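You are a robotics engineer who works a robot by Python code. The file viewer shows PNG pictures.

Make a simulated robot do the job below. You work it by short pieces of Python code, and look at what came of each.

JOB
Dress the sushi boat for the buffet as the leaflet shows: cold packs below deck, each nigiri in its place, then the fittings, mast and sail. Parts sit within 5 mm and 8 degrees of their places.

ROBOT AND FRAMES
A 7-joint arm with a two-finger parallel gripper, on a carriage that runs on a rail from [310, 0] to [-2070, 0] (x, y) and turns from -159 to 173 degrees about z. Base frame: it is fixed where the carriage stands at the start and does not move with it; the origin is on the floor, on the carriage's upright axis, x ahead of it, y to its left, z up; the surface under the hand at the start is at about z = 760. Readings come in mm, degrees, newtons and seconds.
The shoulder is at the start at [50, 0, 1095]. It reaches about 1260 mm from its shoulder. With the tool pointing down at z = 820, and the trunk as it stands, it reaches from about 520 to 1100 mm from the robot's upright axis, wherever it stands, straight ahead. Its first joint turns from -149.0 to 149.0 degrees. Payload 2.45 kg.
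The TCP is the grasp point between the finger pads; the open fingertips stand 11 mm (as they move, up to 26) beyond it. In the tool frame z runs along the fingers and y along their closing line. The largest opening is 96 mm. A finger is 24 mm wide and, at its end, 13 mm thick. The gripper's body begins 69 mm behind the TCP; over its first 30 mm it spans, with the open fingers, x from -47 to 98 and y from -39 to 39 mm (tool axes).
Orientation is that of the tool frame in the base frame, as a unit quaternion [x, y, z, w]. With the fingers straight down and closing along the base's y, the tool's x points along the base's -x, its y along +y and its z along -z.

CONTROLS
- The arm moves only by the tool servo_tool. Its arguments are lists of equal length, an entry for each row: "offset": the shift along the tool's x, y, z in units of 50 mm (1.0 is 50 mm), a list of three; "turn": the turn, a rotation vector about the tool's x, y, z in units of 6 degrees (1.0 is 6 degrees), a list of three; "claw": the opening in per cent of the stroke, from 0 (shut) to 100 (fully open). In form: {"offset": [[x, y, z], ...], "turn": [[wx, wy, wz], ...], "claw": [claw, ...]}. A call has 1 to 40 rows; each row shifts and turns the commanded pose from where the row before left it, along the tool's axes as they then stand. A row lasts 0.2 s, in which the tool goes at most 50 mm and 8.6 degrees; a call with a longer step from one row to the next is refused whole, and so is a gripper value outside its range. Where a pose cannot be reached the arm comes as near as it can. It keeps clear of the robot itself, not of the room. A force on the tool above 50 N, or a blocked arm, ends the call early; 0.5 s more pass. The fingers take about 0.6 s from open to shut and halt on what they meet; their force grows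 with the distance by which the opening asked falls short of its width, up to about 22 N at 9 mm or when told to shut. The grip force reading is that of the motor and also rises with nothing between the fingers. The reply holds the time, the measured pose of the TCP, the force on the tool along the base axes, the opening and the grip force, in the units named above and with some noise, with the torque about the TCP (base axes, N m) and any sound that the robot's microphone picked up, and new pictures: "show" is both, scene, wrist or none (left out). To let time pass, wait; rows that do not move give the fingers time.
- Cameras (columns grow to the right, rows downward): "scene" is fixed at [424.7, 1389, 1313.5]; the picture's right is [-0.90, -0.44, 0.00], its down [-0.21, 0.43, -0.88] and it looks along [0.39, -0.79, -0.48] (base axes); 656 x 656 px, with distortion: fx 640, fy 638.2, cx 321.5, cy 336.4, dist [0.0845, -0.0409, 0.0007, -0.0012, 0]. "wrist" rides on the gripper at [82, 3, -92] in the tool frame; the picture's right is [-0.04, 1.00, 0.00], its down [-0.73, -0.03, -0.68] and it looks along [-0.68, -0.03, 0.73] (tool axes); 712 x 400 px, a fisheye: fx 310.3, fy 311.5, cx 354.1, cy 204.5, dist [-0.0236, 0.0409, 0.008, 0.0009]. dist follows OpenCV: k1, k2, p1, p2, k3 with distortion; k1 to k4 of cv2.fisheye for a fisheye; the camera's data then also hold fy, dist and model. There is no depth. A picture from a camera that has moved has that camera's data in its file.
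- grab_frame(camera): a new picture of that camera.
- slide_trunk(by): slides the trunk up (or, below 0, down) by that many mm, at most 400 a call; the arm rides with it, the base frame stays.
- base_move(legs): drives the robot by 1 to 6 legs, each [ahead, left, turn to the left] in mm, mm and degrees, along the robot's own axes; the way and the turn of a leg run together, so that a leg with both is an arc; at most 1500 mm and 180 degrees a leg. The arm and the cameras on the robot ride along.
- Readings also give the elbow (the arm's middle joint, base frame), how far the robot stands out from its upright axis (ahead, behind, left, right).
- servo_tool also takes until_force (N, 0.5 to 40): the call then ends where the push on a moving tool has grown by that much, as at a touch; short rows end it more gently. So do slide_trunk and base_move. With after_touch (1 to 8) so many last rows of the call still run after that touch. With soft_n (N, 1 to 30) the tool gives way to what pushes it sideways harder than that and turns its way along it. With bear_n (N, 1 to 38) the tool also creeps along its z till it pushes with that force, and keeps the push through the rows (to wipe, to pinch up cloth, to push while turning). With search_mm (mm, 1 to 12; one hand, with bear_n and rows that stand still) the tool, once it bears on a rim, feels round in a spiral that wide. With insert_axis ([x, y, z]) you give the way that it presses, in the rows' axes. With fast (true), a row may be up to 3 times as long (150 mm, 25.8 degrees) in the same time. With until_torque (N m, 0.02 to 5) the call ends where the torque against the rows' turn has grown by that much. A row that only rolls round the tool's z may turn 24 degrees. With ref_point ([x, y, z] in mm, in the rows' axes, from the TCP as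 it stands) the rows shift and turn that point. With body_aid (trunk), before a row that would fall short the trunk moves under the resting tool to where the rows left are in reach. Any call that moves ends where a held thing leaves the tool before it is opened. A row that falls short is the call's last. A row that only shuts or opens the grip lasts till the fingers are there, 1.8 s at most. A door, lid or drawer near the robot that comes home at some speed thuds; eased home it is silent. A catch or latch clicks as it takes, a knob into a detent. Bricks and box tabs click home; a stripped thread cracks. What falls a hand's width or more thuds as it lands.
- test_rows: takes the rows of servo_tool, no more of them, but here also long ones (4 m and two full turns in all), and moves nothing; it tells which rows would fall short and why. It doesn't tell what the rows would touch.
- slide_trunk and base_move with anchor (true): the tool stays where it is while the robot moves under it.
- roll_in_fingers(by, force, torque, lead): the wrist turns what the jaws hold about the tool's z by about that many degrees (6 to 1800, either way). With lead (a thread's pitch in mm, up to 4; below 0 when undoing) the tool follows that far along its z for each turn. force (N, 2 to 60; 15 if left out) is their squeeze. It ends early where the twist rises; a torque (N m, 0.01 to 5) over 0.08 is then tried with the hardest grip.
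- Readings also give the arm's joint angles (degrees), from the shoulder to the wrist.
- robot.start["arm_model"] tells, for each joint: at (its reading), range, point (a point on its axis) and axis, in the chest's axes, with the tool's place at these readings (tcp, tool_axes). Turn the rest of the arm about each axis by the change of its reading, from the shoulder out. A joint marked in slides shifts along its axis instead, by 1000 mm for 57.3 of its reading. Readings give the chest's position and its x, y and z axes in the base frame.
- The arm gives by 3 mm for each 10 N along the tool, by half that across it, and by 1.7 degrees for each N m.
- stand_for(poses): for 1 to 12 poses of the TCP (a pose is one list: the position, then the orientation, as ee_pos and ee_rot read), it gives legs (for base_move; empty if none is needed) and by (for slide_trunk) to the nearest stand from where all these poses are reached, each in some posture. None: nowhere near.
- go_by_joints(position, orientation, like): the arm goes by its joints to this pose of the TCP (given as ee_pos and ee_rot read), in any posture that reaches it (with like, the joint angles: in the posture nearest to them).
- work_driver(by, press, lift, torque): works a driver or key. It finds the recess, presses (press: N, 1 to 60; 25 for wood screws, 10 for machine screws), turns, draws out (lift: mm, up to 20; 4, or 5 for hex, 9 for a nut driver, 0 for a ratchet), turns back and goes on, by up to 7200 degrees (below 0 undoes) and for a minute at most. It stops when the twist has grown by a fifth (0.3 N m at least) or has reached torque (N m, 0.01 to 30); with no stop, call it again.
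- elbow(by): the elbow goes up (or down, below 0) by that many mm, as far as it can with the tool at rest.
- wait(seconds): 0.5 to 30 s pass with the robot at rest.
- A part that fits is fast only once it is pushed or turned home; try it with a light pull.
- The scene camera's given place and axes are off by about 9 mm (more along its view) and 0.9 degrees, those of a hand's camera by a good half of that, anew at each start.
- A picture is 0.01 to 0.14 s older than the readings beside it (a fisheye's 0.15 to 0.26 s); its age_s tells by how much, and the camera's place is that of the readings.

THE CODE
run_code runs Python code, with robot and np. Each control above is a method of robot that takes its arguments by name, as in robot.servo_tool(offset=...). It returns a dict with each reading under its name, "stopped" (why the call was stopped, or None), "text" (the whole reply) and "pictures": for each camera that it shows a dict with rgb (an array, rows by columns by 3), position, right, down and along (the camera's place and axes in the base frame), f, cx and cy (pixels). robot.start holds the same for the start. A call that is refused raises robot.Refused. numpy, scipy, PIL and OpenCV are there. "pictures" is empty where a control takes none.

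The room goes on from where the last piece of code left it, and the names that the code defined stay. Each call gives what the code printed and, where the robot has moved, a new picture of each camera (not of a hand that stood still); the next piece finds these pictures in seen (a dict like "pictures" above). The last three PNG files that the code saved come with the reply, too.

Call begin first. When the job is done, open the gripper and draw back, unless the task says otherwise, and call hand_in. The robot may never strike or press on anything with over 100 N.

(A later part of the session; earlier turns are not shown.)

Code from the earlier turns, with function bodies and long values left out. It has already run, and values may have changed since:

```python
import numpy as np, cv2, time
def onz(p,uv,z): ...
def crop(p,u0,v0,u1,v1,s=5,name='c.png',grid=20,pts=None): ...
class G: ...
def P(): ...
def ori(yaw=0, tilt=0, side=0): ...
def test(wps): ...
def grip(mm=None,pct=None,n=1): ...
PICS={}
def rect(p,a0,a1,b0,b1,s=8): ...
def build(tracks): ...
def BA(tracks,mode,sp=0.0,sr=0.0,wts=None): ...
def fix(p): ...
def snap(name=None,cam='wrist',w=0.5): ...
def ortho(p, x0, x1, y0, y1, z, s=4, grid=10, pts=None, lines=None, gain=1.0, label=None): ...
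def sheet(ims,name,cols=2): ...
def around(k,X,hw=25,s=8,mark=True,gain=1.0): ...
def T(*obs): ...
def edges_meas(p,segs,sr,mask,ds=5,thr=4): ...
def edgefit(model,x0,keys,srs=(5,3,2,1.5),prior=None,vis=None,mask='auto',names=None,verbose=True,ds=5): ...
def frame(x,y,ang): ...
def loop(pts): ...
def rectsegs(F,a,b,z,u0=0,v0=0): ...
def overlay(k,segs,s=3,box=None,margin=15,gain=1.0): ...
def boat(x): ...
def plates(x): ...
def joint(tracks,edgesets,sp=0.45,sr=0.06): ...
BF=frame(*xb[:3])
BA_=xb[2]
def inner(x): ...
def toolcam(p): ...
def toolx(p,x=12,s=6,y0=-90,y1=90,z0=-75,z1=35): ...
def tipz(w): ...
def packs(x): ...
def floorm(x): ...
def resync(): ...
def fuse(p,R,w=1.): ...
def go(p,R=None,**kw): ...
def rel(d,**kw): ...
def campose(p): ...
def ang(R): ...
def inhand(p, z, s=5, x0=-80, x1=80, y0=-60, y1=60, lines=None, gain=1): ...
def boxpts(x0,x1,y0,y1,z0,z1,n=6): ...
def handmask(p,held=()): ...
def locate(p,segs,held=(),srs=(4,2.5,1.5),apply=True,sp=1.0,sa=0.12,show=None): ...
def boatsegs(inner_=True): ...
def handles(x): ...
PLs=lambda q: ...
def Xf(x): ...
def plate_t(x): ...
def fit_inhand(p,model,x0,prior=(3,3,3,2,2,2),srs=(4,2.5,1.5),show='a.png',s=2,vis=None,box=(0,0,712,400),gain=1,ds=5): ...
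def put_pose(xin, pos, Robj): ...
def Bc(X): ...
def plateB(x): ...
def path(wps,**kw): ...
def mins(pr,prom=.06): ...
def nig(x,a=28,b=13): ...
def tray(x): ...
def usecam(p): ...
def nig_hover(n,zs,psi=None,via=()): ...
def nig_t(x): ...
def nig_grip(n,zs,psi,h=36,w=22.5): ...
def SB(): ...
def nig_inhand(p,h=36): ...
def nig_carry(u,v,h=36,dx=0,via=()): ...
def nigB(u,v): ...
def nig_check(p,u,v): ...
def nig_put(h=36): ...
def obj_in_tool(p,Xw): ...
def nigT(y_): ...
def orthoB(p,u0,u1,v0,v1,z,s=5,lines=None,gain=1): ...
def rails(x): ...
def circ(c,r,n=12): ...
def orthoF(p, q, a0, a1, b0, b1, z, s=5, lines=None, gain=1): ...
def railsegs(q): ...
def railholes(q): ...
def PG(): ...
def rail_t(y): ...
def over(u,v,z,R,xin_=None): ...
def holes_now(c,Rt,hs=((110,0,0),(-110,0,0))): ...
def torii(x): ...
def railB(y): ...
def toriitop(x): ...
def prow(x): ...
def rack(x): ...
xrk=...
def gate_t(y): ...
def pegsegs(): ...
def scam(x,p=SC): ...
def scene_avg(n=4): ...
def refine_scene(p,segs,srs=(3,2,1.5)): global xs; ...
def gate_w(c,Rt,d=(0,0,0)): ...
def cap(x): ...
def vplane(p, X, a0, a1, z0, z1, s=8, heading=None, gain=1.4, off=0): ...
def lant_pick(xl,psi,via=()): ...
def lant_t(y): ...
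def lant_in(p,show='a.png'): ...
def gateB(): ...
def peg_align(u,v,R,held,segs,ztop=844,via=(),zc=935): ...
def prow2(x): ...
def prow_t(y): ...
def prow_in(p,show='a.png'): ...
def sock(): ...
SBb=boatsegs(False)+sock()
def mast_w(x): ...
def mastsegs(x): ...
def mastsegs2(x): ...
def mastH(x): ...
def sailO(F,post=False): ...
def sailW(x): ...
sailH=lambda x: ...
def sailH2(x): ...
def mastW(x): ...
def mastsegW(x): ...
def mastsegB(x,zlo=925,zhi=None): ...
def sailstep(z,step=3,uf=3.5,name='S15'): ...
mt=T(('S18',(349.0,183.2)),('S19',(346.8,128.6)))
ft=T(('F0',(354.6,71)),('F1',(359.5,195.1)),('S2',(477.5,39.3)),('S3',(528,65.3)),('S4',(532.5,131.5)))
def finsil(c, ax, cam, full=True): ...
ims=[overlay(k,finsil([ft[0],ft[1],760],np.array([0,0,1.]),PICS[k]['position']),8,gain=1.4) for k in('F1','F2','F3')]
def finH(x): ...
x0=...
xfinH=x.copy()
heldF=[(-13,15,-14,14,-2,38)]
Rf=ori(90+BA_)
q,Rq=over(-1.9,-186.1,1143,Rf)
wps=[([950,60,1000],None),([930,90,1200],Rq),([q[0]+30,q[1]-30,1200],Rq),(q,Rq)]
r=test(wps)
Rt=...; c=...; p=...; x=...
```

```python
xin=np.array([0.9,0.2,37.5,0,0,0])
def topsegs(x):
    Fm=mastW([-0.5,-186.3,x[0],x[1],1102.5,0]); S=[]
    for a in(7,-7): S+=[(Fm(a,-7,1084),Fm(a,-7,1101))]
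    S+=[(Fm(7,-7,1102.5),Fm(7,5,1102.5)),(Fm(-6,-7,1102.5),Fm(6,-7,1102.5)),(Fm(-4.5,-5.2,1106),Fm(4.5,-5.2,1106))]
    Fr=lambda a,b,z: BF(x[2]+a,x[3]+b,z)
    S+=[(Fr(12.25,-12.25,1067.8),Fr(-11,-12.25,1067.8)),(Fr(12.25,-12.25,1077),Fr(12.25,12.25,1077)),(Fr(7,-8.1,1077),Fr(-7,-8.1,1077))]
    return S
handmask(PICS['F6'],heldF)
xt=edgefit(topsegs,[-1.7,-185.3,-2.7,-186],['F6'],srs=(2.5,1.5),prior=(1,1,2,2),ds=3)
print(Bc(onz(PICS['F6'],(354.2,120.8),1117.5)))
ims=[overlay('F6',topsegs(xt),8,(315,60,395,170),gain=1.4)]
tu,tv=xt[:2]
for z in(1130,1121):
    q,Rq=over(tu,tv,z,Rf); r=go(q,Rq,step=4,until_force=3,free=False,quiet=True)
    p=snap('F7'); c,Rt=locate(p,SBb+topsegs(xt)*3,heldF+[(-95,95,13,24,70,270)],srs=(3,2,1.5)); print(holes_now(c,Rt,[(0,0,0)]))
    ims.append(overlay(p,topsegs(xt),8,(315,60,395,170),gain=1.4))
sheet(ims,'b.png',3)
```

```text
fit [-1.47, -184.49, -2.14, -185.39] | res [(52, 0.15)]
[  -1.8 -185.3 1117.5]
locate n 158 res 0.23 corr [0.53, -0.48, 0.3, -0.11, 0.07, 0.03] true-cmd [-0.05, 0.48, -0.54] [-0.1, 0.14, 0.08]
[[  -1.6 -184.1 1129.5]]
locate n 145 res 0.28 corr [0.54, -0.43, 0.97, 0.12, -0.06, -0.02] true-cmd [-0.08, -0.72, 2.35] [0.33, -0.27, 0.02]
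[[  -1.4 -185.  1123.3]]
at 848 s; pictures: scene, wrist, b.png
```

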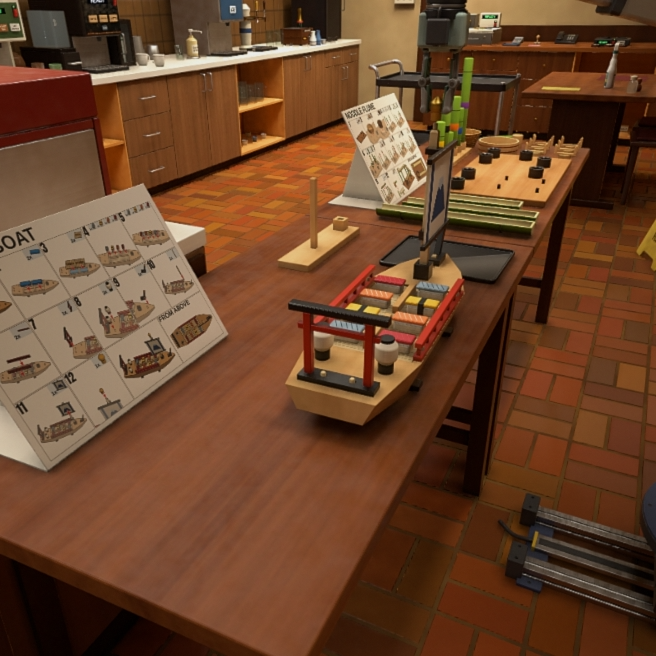

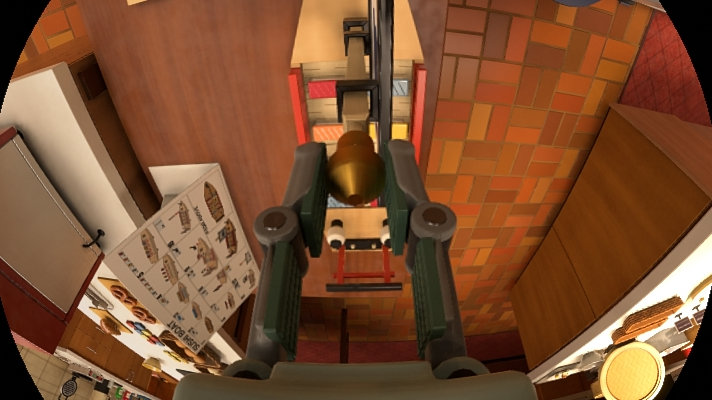

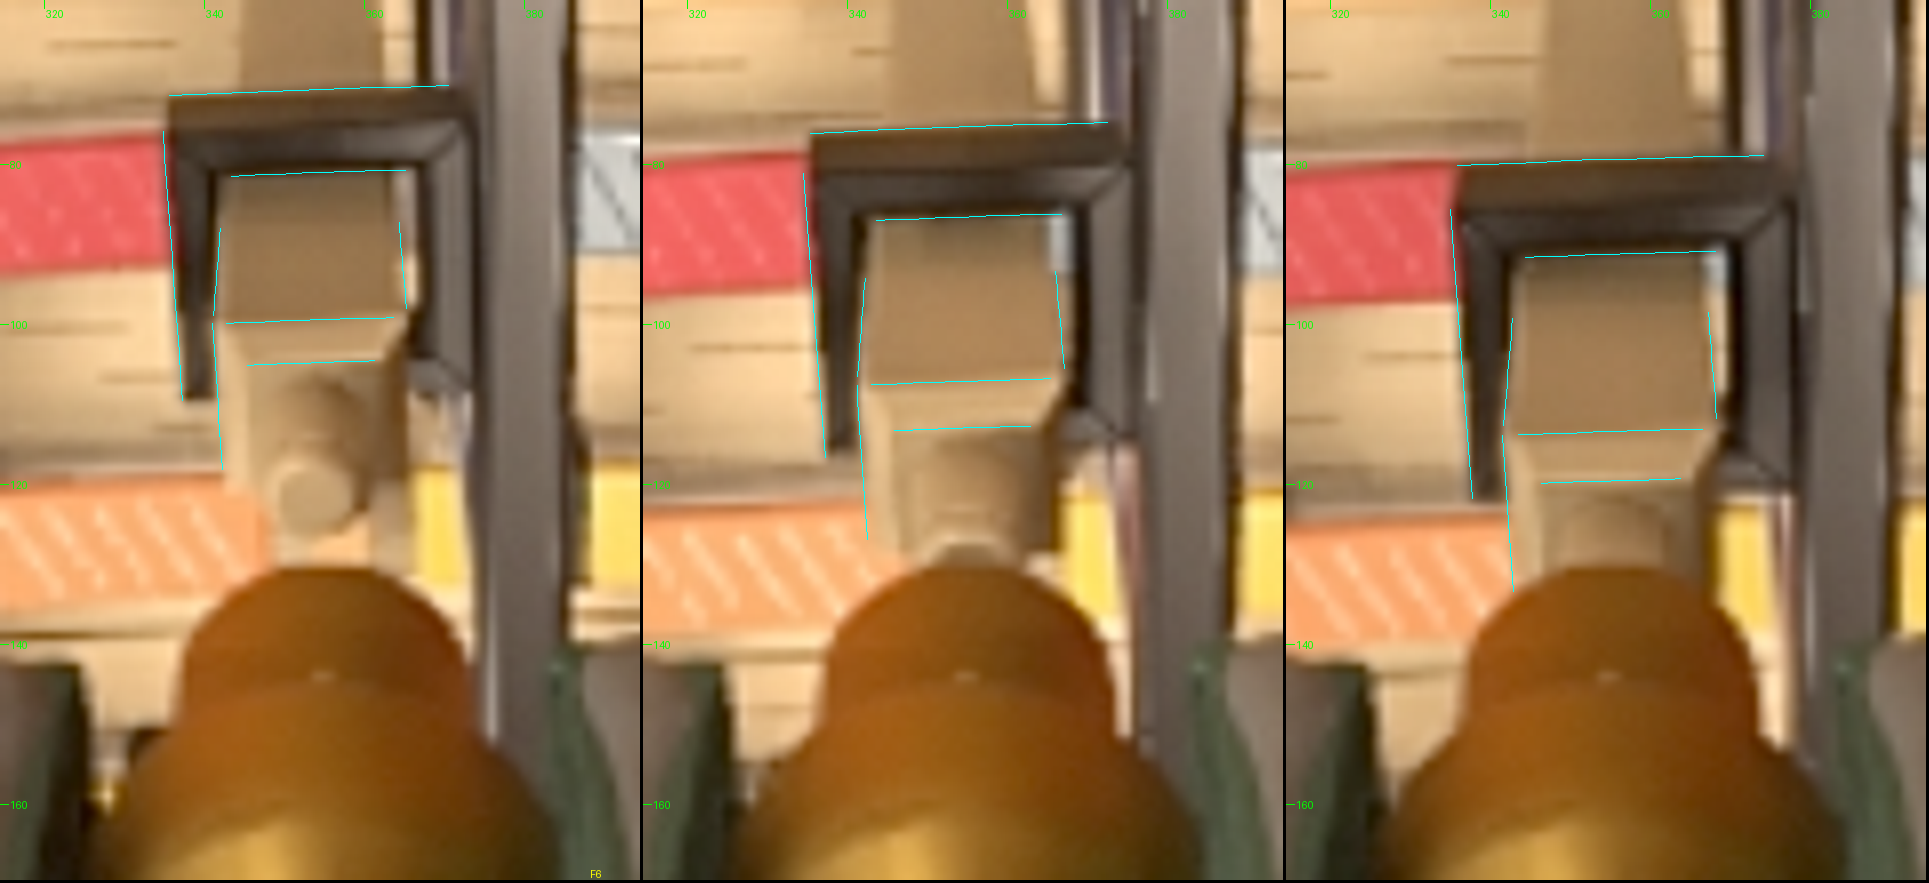

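```python
tu,tv=-1.65,-185.1
ims=[]
for z in(1112,1101):
    q,Rq=over(tu,tv,z,Rf); r=go(q,Rq,step=1.2,until_force=3,free=False)
    p=snap('F8'); x=fit_inhand(p,finH,xfinH,prior=(2,2,1,3,3),srs=(2.5,1.5),show=None,ds=3)
    c,Rt=locate(p,SBb,heldF+[(-95,95,13,24,50,270)],srs=(3,2,1.5)); print(holes_now(c,Rt,[(0,0,0)]),G.last.get('mean force'))
    ims.append(overlay(p,topsegs(xt),6,(305,70,405,215),gain=1.4))
    if r['stopped']: break
sheet(ims,'b.png',3)
```

```text
pos [749.6, 264.1, 1149.6] yaw/side/tilt [91.7  0.2  0. ] F [0.7, -0.7, -0.5] M [0.02, 0.03, -0.01] w 25.4 gf 12.6 stop: None 
fit [1.49, 0.23, 36.56, -0.33, 0.59] | res [(30, 0.21)]
locate n 79 res 0.35 corr [-0.14, -1.0, 1.27, 0.02, 0.01, -0.02] true-cmd [0.02, -0.25, -0.99] [0.0, 0.04, 0.09]
[[  -1.7 -185.3 1111. ]] [0.27, -0.1, -0.12]
>> heard: snap
 pos [748.3, 264.2, 1143.3] yaw/side/tilt [91.8 -0.1  0.1] F [-0.5, 0.2, 1.1] M [-0.02, -0.08, -0.02] w 25.4 gf 12.4 stop: stopped in row 8: the force on the tool changed by as much as was asked; the commanded pose now lies on the row's line, as far along as the tool got 
fit [1.5, 0.13, 36.47, 0.06, 0.74] | res [(30, 0.23)]
locate n 80 res 0.22 corr [-0.37, -0.61, 0.52, 0.09, 0.03, -0.02] true-cmd [1.81, -1.21, 2.7] [0.02, 0.04, 0.02]
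[[  -2.  -186.4 1108.5]] [0.32, -0.25, -0.29]
at 854 s; pictures: scene, wrist, b.png
```

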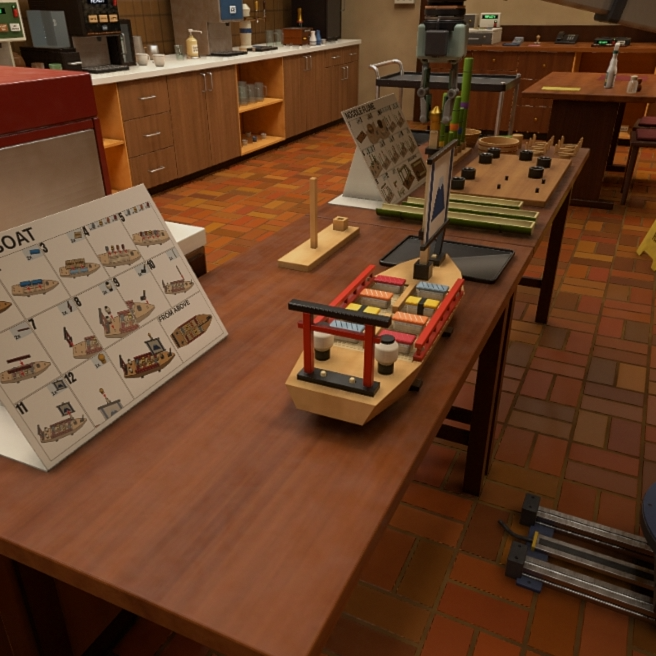

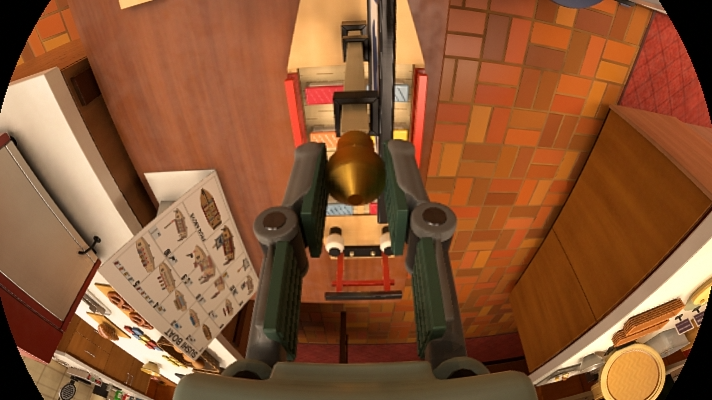

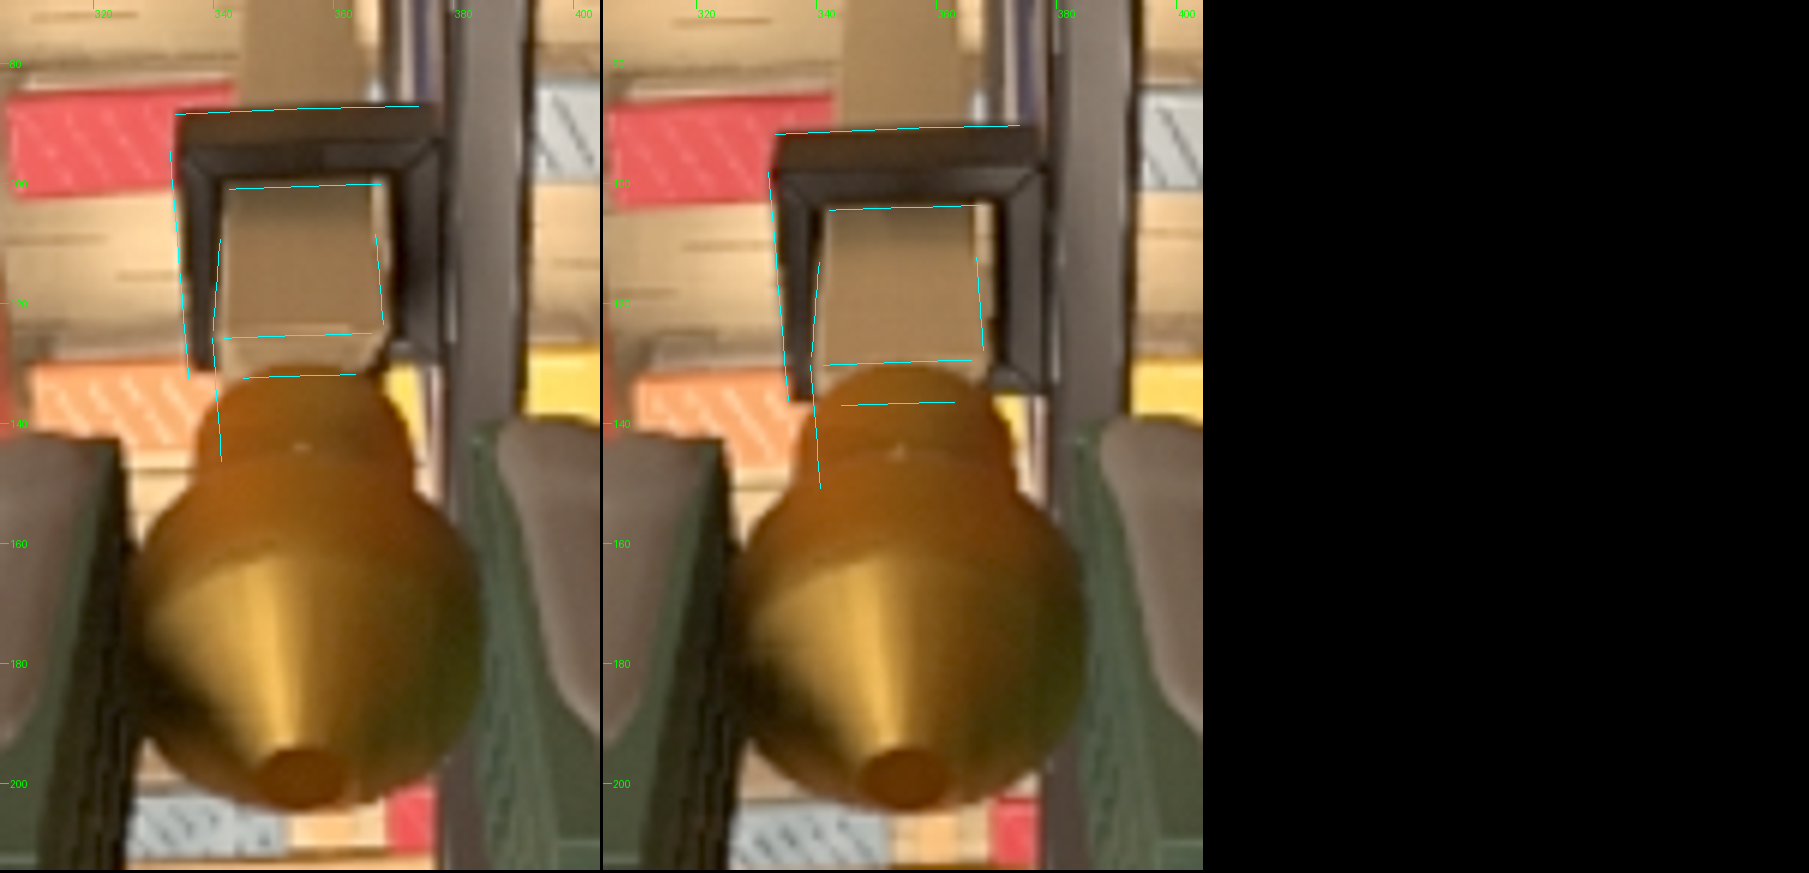

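```python
print(r['text'])
z0=P()[2]
r=rel([0,0,-4],step=.5,until_force=6,free=False); print('dz',P()[2]-z0)
p=snap('F9'); x=fit_inhand(p,finH,xfinH,prior=(2,2,1,3,3),srs=(2.5,1.5),show=None,ds=3)
c,Rt=locate(p,SBb,heldF+[(-95,95,13,24,50,270)],srs=(3,2,1.5)); print(holes_now(c,Rt,[(0,0,0)]),G.last.get('mean force'))
r=rel([0,0,4.5],step=1,until_force=3,free=False)
p=snap('F10'); print(G.last.get('mean force'))
sheet([crop(PICS[k],305,10,405,215,5,None) for k in('F8','F9','F10')],'b.png',3)
```

```text
time: 853.2
ee_pos: [748.3, 264.2, 1143.3]
ee_rot: [0.718, -0.696, 0.0, -0.001]
force: [-0.5, 0.2, 1.1]
moment: [-0.02, -0.08, -0.02]
grip_width: 25.4
gripper_force: 12.4
joint angles: [-22.1, 102.2, 7.7, 7.7, -0.1, -102.2, -69.9]
elbow: [655.7, 226.6, 1336.1]
joints allow a turn about the tool's z of: [240.0, -100.0]
trunk travel left (down, up): [-711.0, -1.0]
robot x, y, heading: [40.4, 1.7, -0.1]
stands out: [757.0, 2320.0, 322.0, 219.0]
chest position: [38.3, -0.2, 1206.1]
chest axes: [[1.0, -0.004, 0.0], [0.004, 1.0, 0.0], [0.0, 0.0, 1.0]]
heard: snap
stopped in row 8: the force on the tool changed by as much as was asked; the commanded pose now lies on the row's line, as far along as the tool got
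 pos [748.8, 263.9, 1142.9] yaw/side/tilt [91.8  0.1  0.1] F [-0.2, -0.4, 1.0] M [0.02, -0.04, 0.03] w 25.4 gf 13.5 stop: stopped in row 8: the force on the tool changed by as much as was asked; the commanded pose now lies on the row's line, as far along as the tool got 
dz -1.5
fit [1.47, 0.1, 36.48, -0.08, 0.65] | res [(30, 0.18)]
locate n 79 res 0.2 corr [-0.37, -0.61, 0.51, 0.1, 0.03, -0.03] true-cmd [1.36, -0.93, 2.87] [0.02, -0.09, 0.02]
[[  -2.  -186.5 1108.3]] [0.77, 0.03, -0.29]
 pos [749.0, 263.3, 1148.6] yaw/side/tilt [91.8  0.1  0.1] F [0.7, 0.2, 0.1] M [0.01, -0.05, 0.01] w 25.4 gf 13.0 stop: None 
[-0.01, -0.02, -0.85]
at 858 s; pictures: scene, wrist, b.png
```

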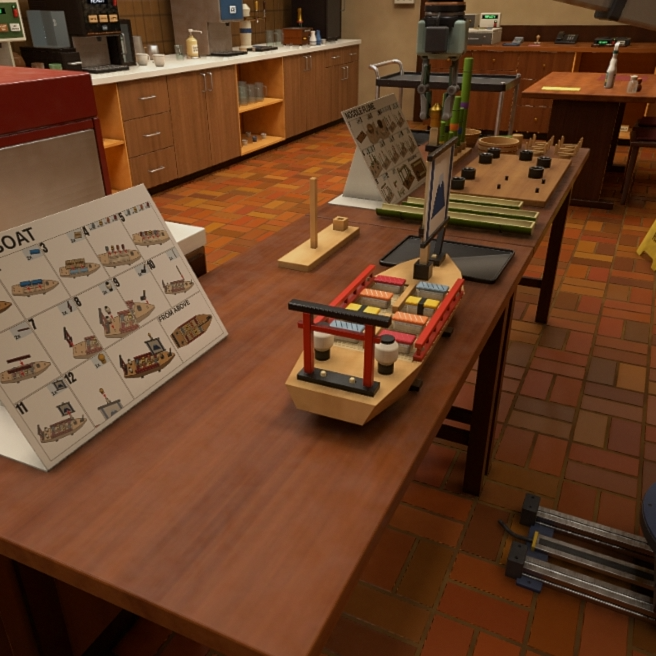

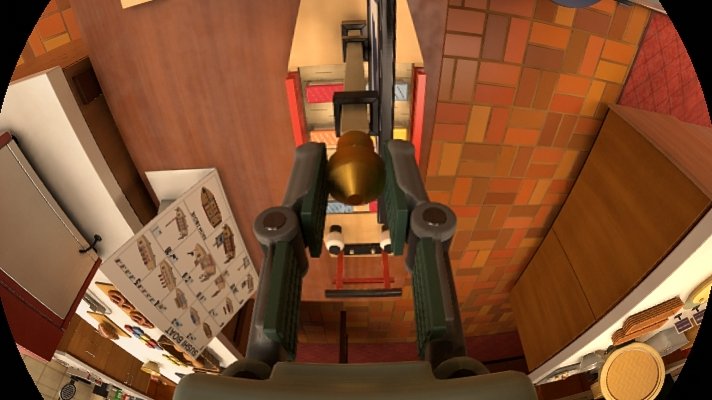

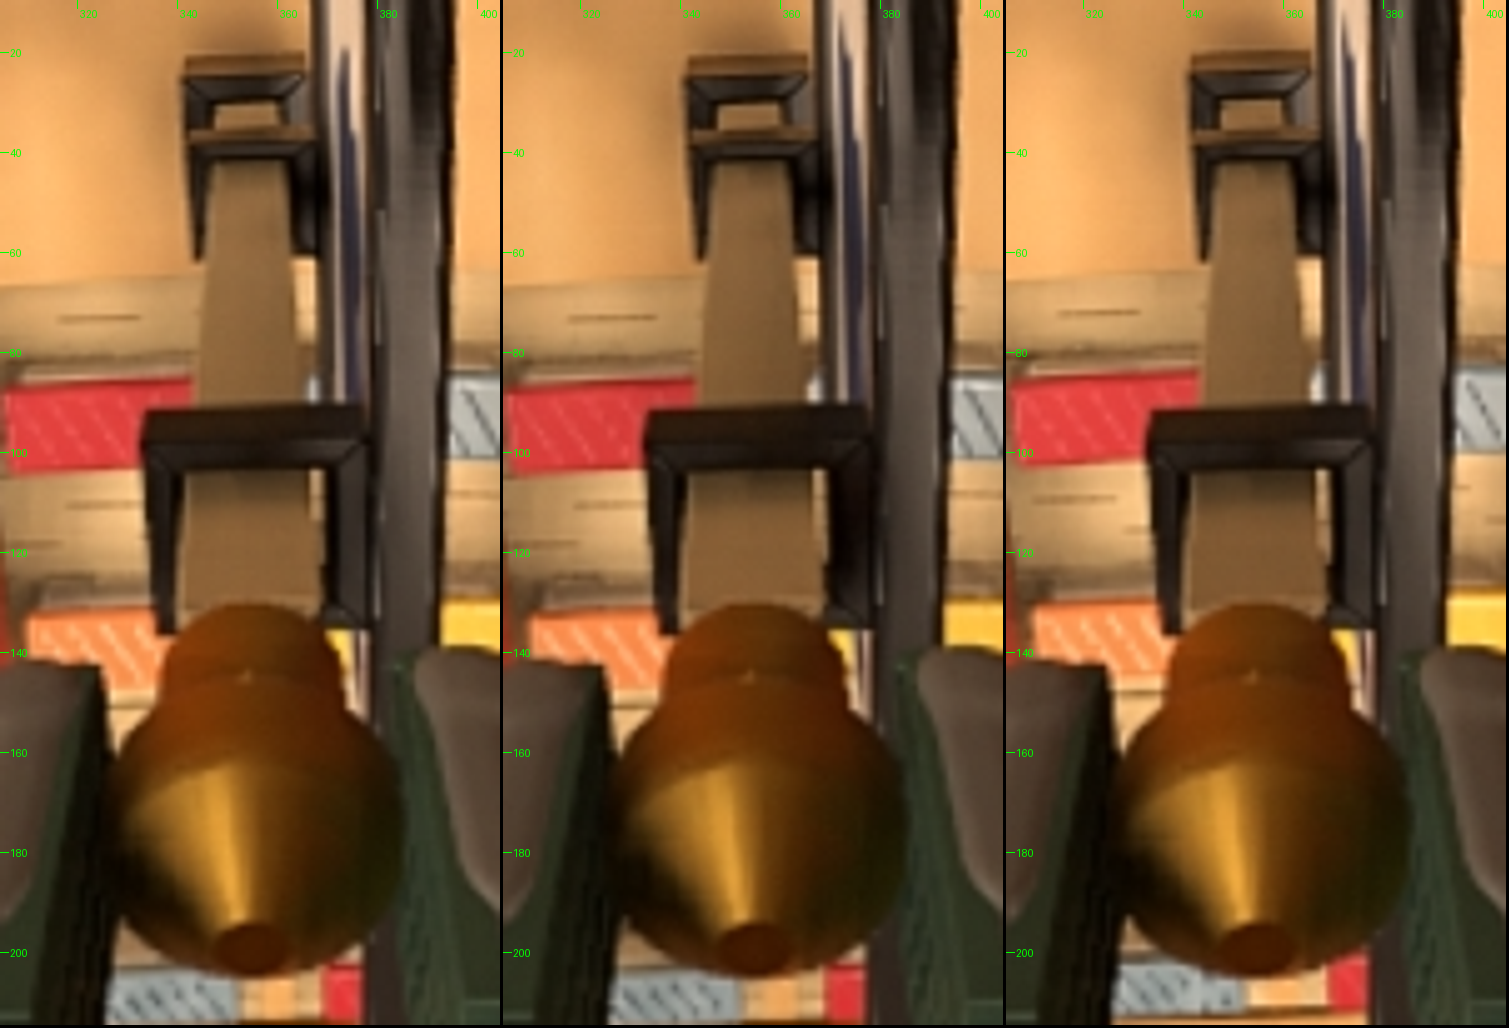

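```python
q,Rq=over(-1.2,-185.8,1100,Rf)
r=go(q,Rq,step=1,until_force=4,free=False)
p=snap('F11'); c,Rt=locate(p,SBb,heldF+[(-95,95,13,24,50,270)],srs=(3,2,1.5)); print(holes_now(c,Rt,[(0,0,0)]),G.last.get('mean force'))
if r['stopped']:
    grip(29); grip(50)
    p=snap('F12')
    rel([0,0,50],step=10,until_force=5)
    p=snap('F13'); locate(p,SBb,[(-15,15,-15,15,45,90),(-95,95,13,24,100,290)])
    sheet([crop(PICS[k],305,10,405,215,5,None) for k in('F11','F12','F13')],'b.png',3)
```

```text
pos [750.0, 264.7, 1143.6] yaw/side/tilt [91.6  0.  -0. ] F [-0.4, 0.6, 0.5] M [-0.01, -0.01, 0.03] w 25.4 gf 12.1 stop: stopped in row 9: the force on the tool changed by as much as was asked; the commanded pose now lies on the row's line, as far along as the tool got 
locate n 80 res 0.24 corr [0.67, -0.52, 1.29, 0.12, -0.06, -0.03] true-cmd [0.84, -0.41, 1.5] [0.08, -0.02, 0.05]
[[  -1.3 -185.2 1107.6]] [-0.15, 0.22, -0.45]
grip pos [750.0, 264.9, 1143.4] yaw/side/tilt [91.6  0.  -0. ] F [-0.1, 0.2, -0.4] M [-0.01, 0.0, 0.0] w 29.3 gf 0.1 stop: None 
grip pos [750.1, 265.0, 1143.4] yaw/side/tilt [91.6  0.  -0. ] F [-0.5, -0.3, 0.8] M [0.01, -0.03, -0.03] w 50.4 gf 0.0 stop: None 
 pos [750.2, 265.8, 1194.8] yaw/side/tilt [91.6  0.  -0. ] F [-0.6, 0.1, -0.2] M [0.0, 0.02, -0.03] w 50.4 gf 0.0 stop: None 
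locate n 136 res 0.25 corr [0.34, -0.6, 0.29, -0.07, -0.03, 0.05] true-cmd [-0.03, 0.73, 0.1] [-0.2, 0.01, 0.04]
at 866 s; pictures: scene, wrist, b.png
```

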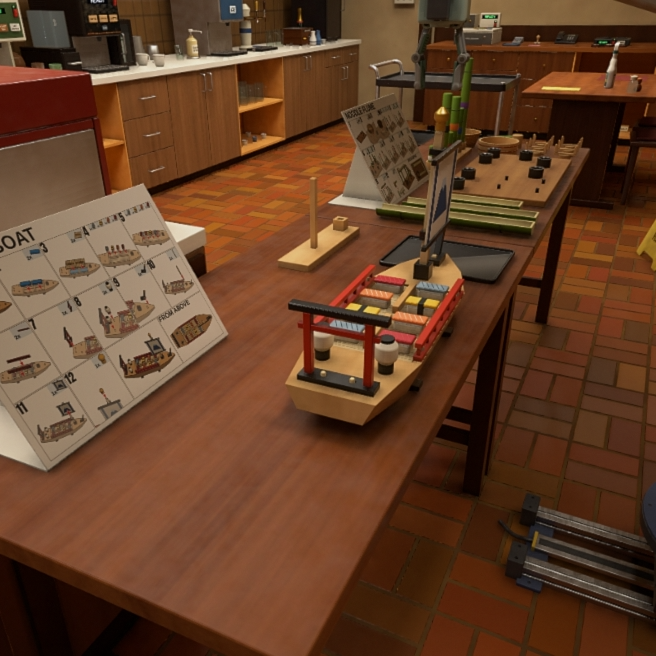

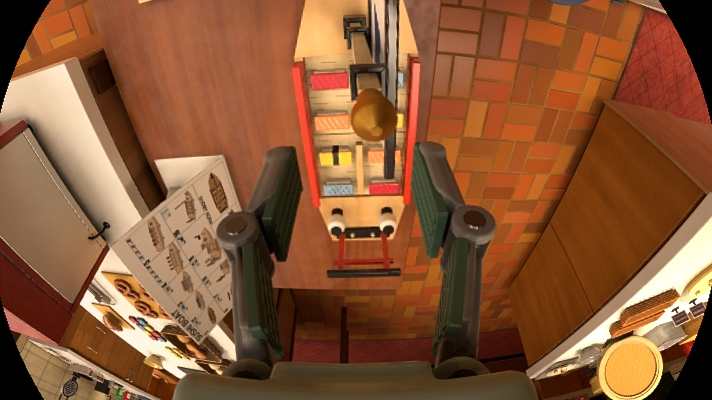

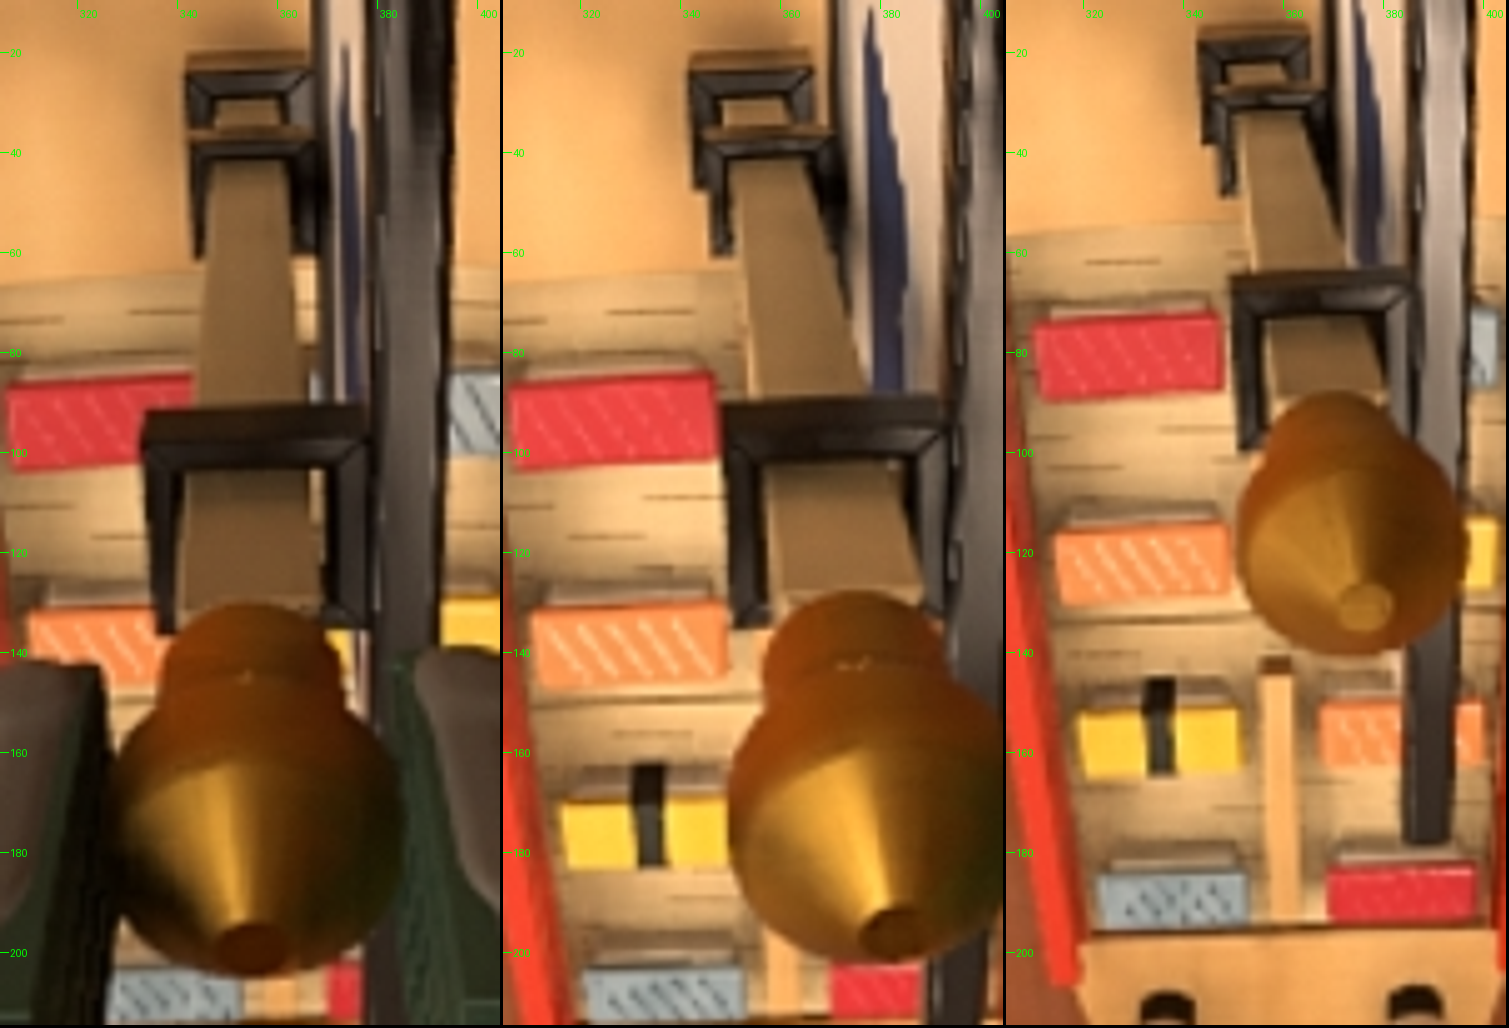

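```python
def rigsegs(x):
    # x: foot u,v ; shoulder u,v ; finial on axis
    Fm=mastW([x[0],x[1],x[2],x[3],1102.5,0]); S=[]
    for a in(7,-7): S+=[(Fm(a,-7,870),Fm(a,-7,890)),(Fm(a,-7,945),Fm(a,-7,1035)),(Fm(a,-7,1084),Fm(a,-7,1098))]
    return S
def rigfit(k,x0,show=True):
    p=PICS[k]; handmask(p)
    def m(x):
        Fm=mastW([x[0],x[1],x[2],x[3],1102.5,0]); c=Fm(0,0,1106); ax=Fm(0,0,1206)-c; ax/=np.linalg.norm(ax)
        return rigsegs(x)+finsil(c+[0,0,x[4]],ax,p['position'])+[(Fm(12,-12,910.2),Fm(-10,-12,910.2))]
    x=edgefit(m,x0,[p],srs=(4,2.5,1.5),prior=(1,1,5,5,.7),ds=3,names='fu fv tu tv dz')
    return x,overlay(p,m(x)+sock(),6,(310,5,420,215),gain=1.4)
print(Bc(onz(PICS['F13'],(376,131),1144)))
x13,i1=rigfit('F13',[0.5,-185.5,-10,-186,0])
p=PICS['F12']; locate(p,SBb,[(-15,25,-15,25,0,45),(-95,95,13,34,50,290)],apply=False)
x12,i2=rigfit('F12',x13)
x11,i3=rigfit('F11',[0.5,-185.5,-1.3,-185.5,0])
sheet([i1,i2,i3],'b.png',3)
```

```text
[ -12.1 -184.1 1144. ]
fit {'fu': 0.6, 'fv': -185.11, 'tu': -10.45, 'tv': -184.29, 'dz': 0.12} | res [(55, 0.32)]
locate n 69 res 0.34 corr [0.67, -0.56, 1.31, 0.12, -0.05, 0.09] true-cmd [0.15, -1.02, -49.84] [0.21, -0.01, 0.09]
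fit {'fu': 0.63, 'fv': -184.62, 'tu': -10.5, 'tv': -184.85, 'dz': 0.63} | res [(70, 0.49)]
fit {'fu': 0.34, 'fv': -185.12, 'tu': -1.23, 'tv': -184.29, 'dz': 0.35} | res [(69, 0.45)]
at 866 s; pictures: b.png
```

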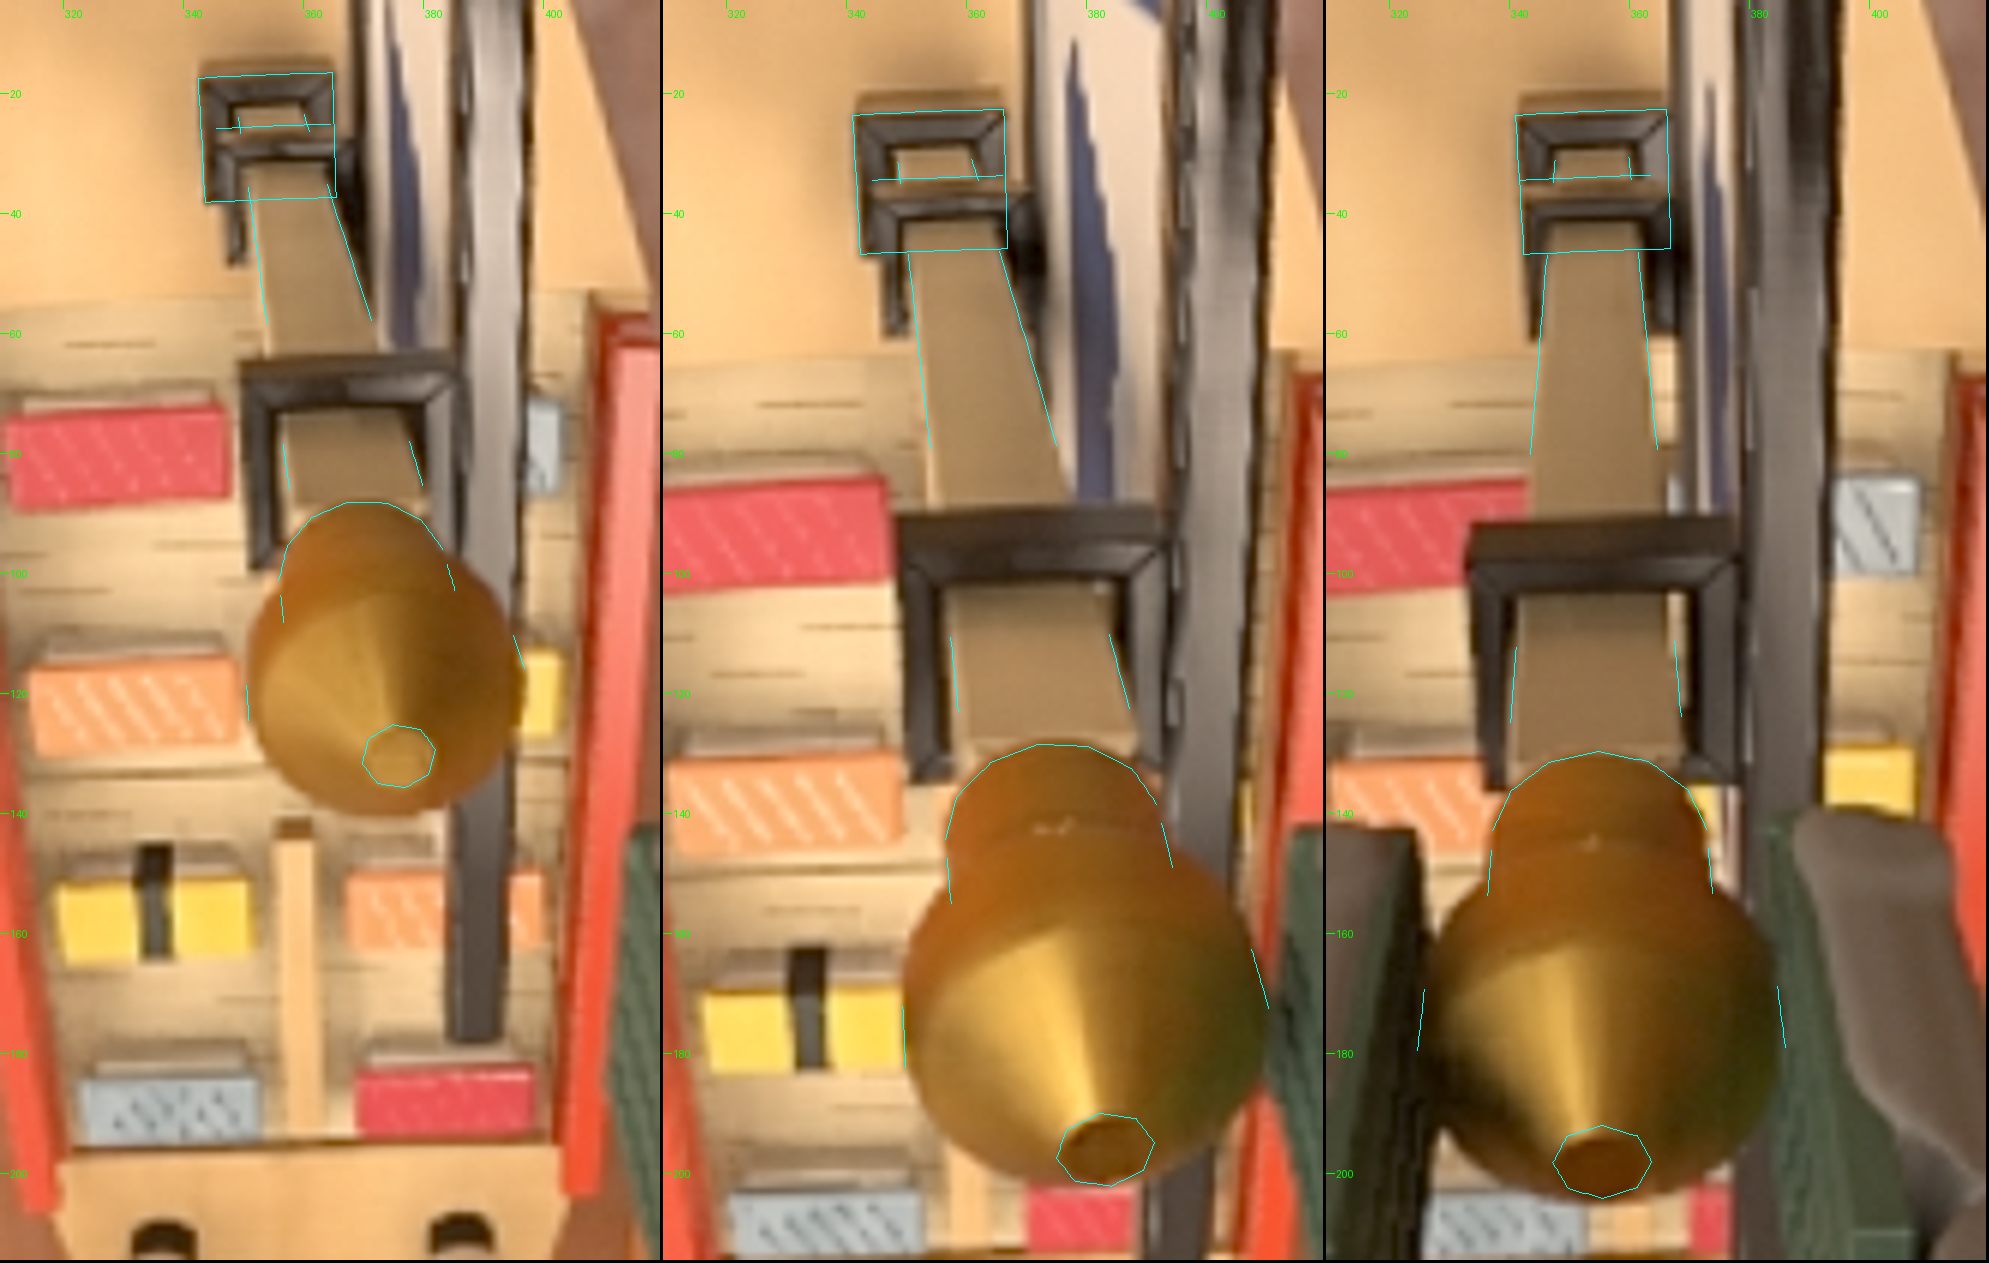

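```python
def band(x): t=(1128.5-830)/272.5; return x[0]+(x[2]-x[0])*t, x[1]+(x[3]-x[1])*t
bu,bv=band(x13); print(bu,bv)
def look(name,x0):
    p=snap(name); locate(p,SBb,[(-25,25,-22,22,0,45),(-95,95,-15,34,50,290)],srs=(3,2,1.5))
    x,im=rigfit(name,x0); print('  band',np.round(band(x),1),'tcp',Bc(G.cp).round(1),G.last.get('mean force')); return x,im
go(BF(bu,-185,1180),Rf,step=10,quiet=True)
go(BF(bu,-185,1144),Rf,step=6,until_force=3,free=False)
xr,i0=look('F14',x13)
ims=[i0]
if abs(band(xr)[0]-Bc(G.cp)[0])<2:
    grip(34); grip(29)
    for u in(-3,5):
        u0=Bc(G.cp)[0]
        r=go(BF(u,-185,1144),Rf,step=1,free=False,quiet=True)
        x0=xr.copy(); x0[2]=(u-1.7)*.91
        xr,im=look('F15',x0); ims.append(im)
sheet(ims,'b.png',3)
```

```text
-11.50903792845169 -184.2068917004238
 pos [739.4, 264.3, 1143.5] yaw/side/tilt [91.6  0.  -0. ] F [-0.4, -0.8, -0.5] M [-0.03, -0.01, 0.02] w 50.4 gf 0.1 stop: None 
locate n 38 res 0.32 corr [1.13, -0.44, 1.27, 0.12, -0.08, 0.0] true-cmd [0.4, -0.77, 0.33] [0.12, -0.02, -0.06]
fit {'fu': 0.78, 'fv': -184.5, 'tu': -10.12, 'tv': -184.51, 'dz': 0.64} | res [(75, 0.33)]
  band [ -11.2 -184.5] tcp [ -11.1 -185.8 1144.3] [-0.15, -0.12, 0.1]
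grip pos [739.4, 264.3, 1143.4] yaw/side/tilt [91.6  0.  -0. ] F [-0.4, 0.0, 0.7] M [0.01, 0.0, -0.01] w 34.0 gf 0.0 stop: None 
grip pos [739.4, 264.3, 1143.4] yaw/side/tilt [91.6  0.  -0. ] F [1.3, 0.0, 0.2] M [-0.04, 0.0, 0.01] w 29.2 gf 0.1 stop: None 
locate n 34 res 0.24 corr [0.67, -0.2, 1.15, 0.13, -0.04, 0.02] true-cmd [-0.16, -0.24, 0.85] [0.09, 0.05, -0.01]
fit {'fu': 0.82, 'fv': -184.14, 'tu': -4.6, 'tv': -184.51, 'dz': 1.12} | res [(69, 0.34)]
  band [  -5.1 -184.5] tcp [  -3.2 -185.2 1144.9] [-0.06, -0.51, -0.04]
locate n 32 res 0.23 corr [-0.09, 0.18, 0.89, 0.13, 0.01, 0.02] true-cmd [-0.17, 0.33, -0.65] [0.06, 0.04, -0.04]
fit {'fu': 0.52, 'fv': -183.89, 'tu': 2.55, 'tv': -184.38, 'dz': 1.59} | res [(70, 0.29)]
  band [   2.7 -184.4] tcp [   4.8 -184.7 1143.3] [0.5, -0.51, 0.28]
at 875 s; pictures: scene, wrist, b.png
```

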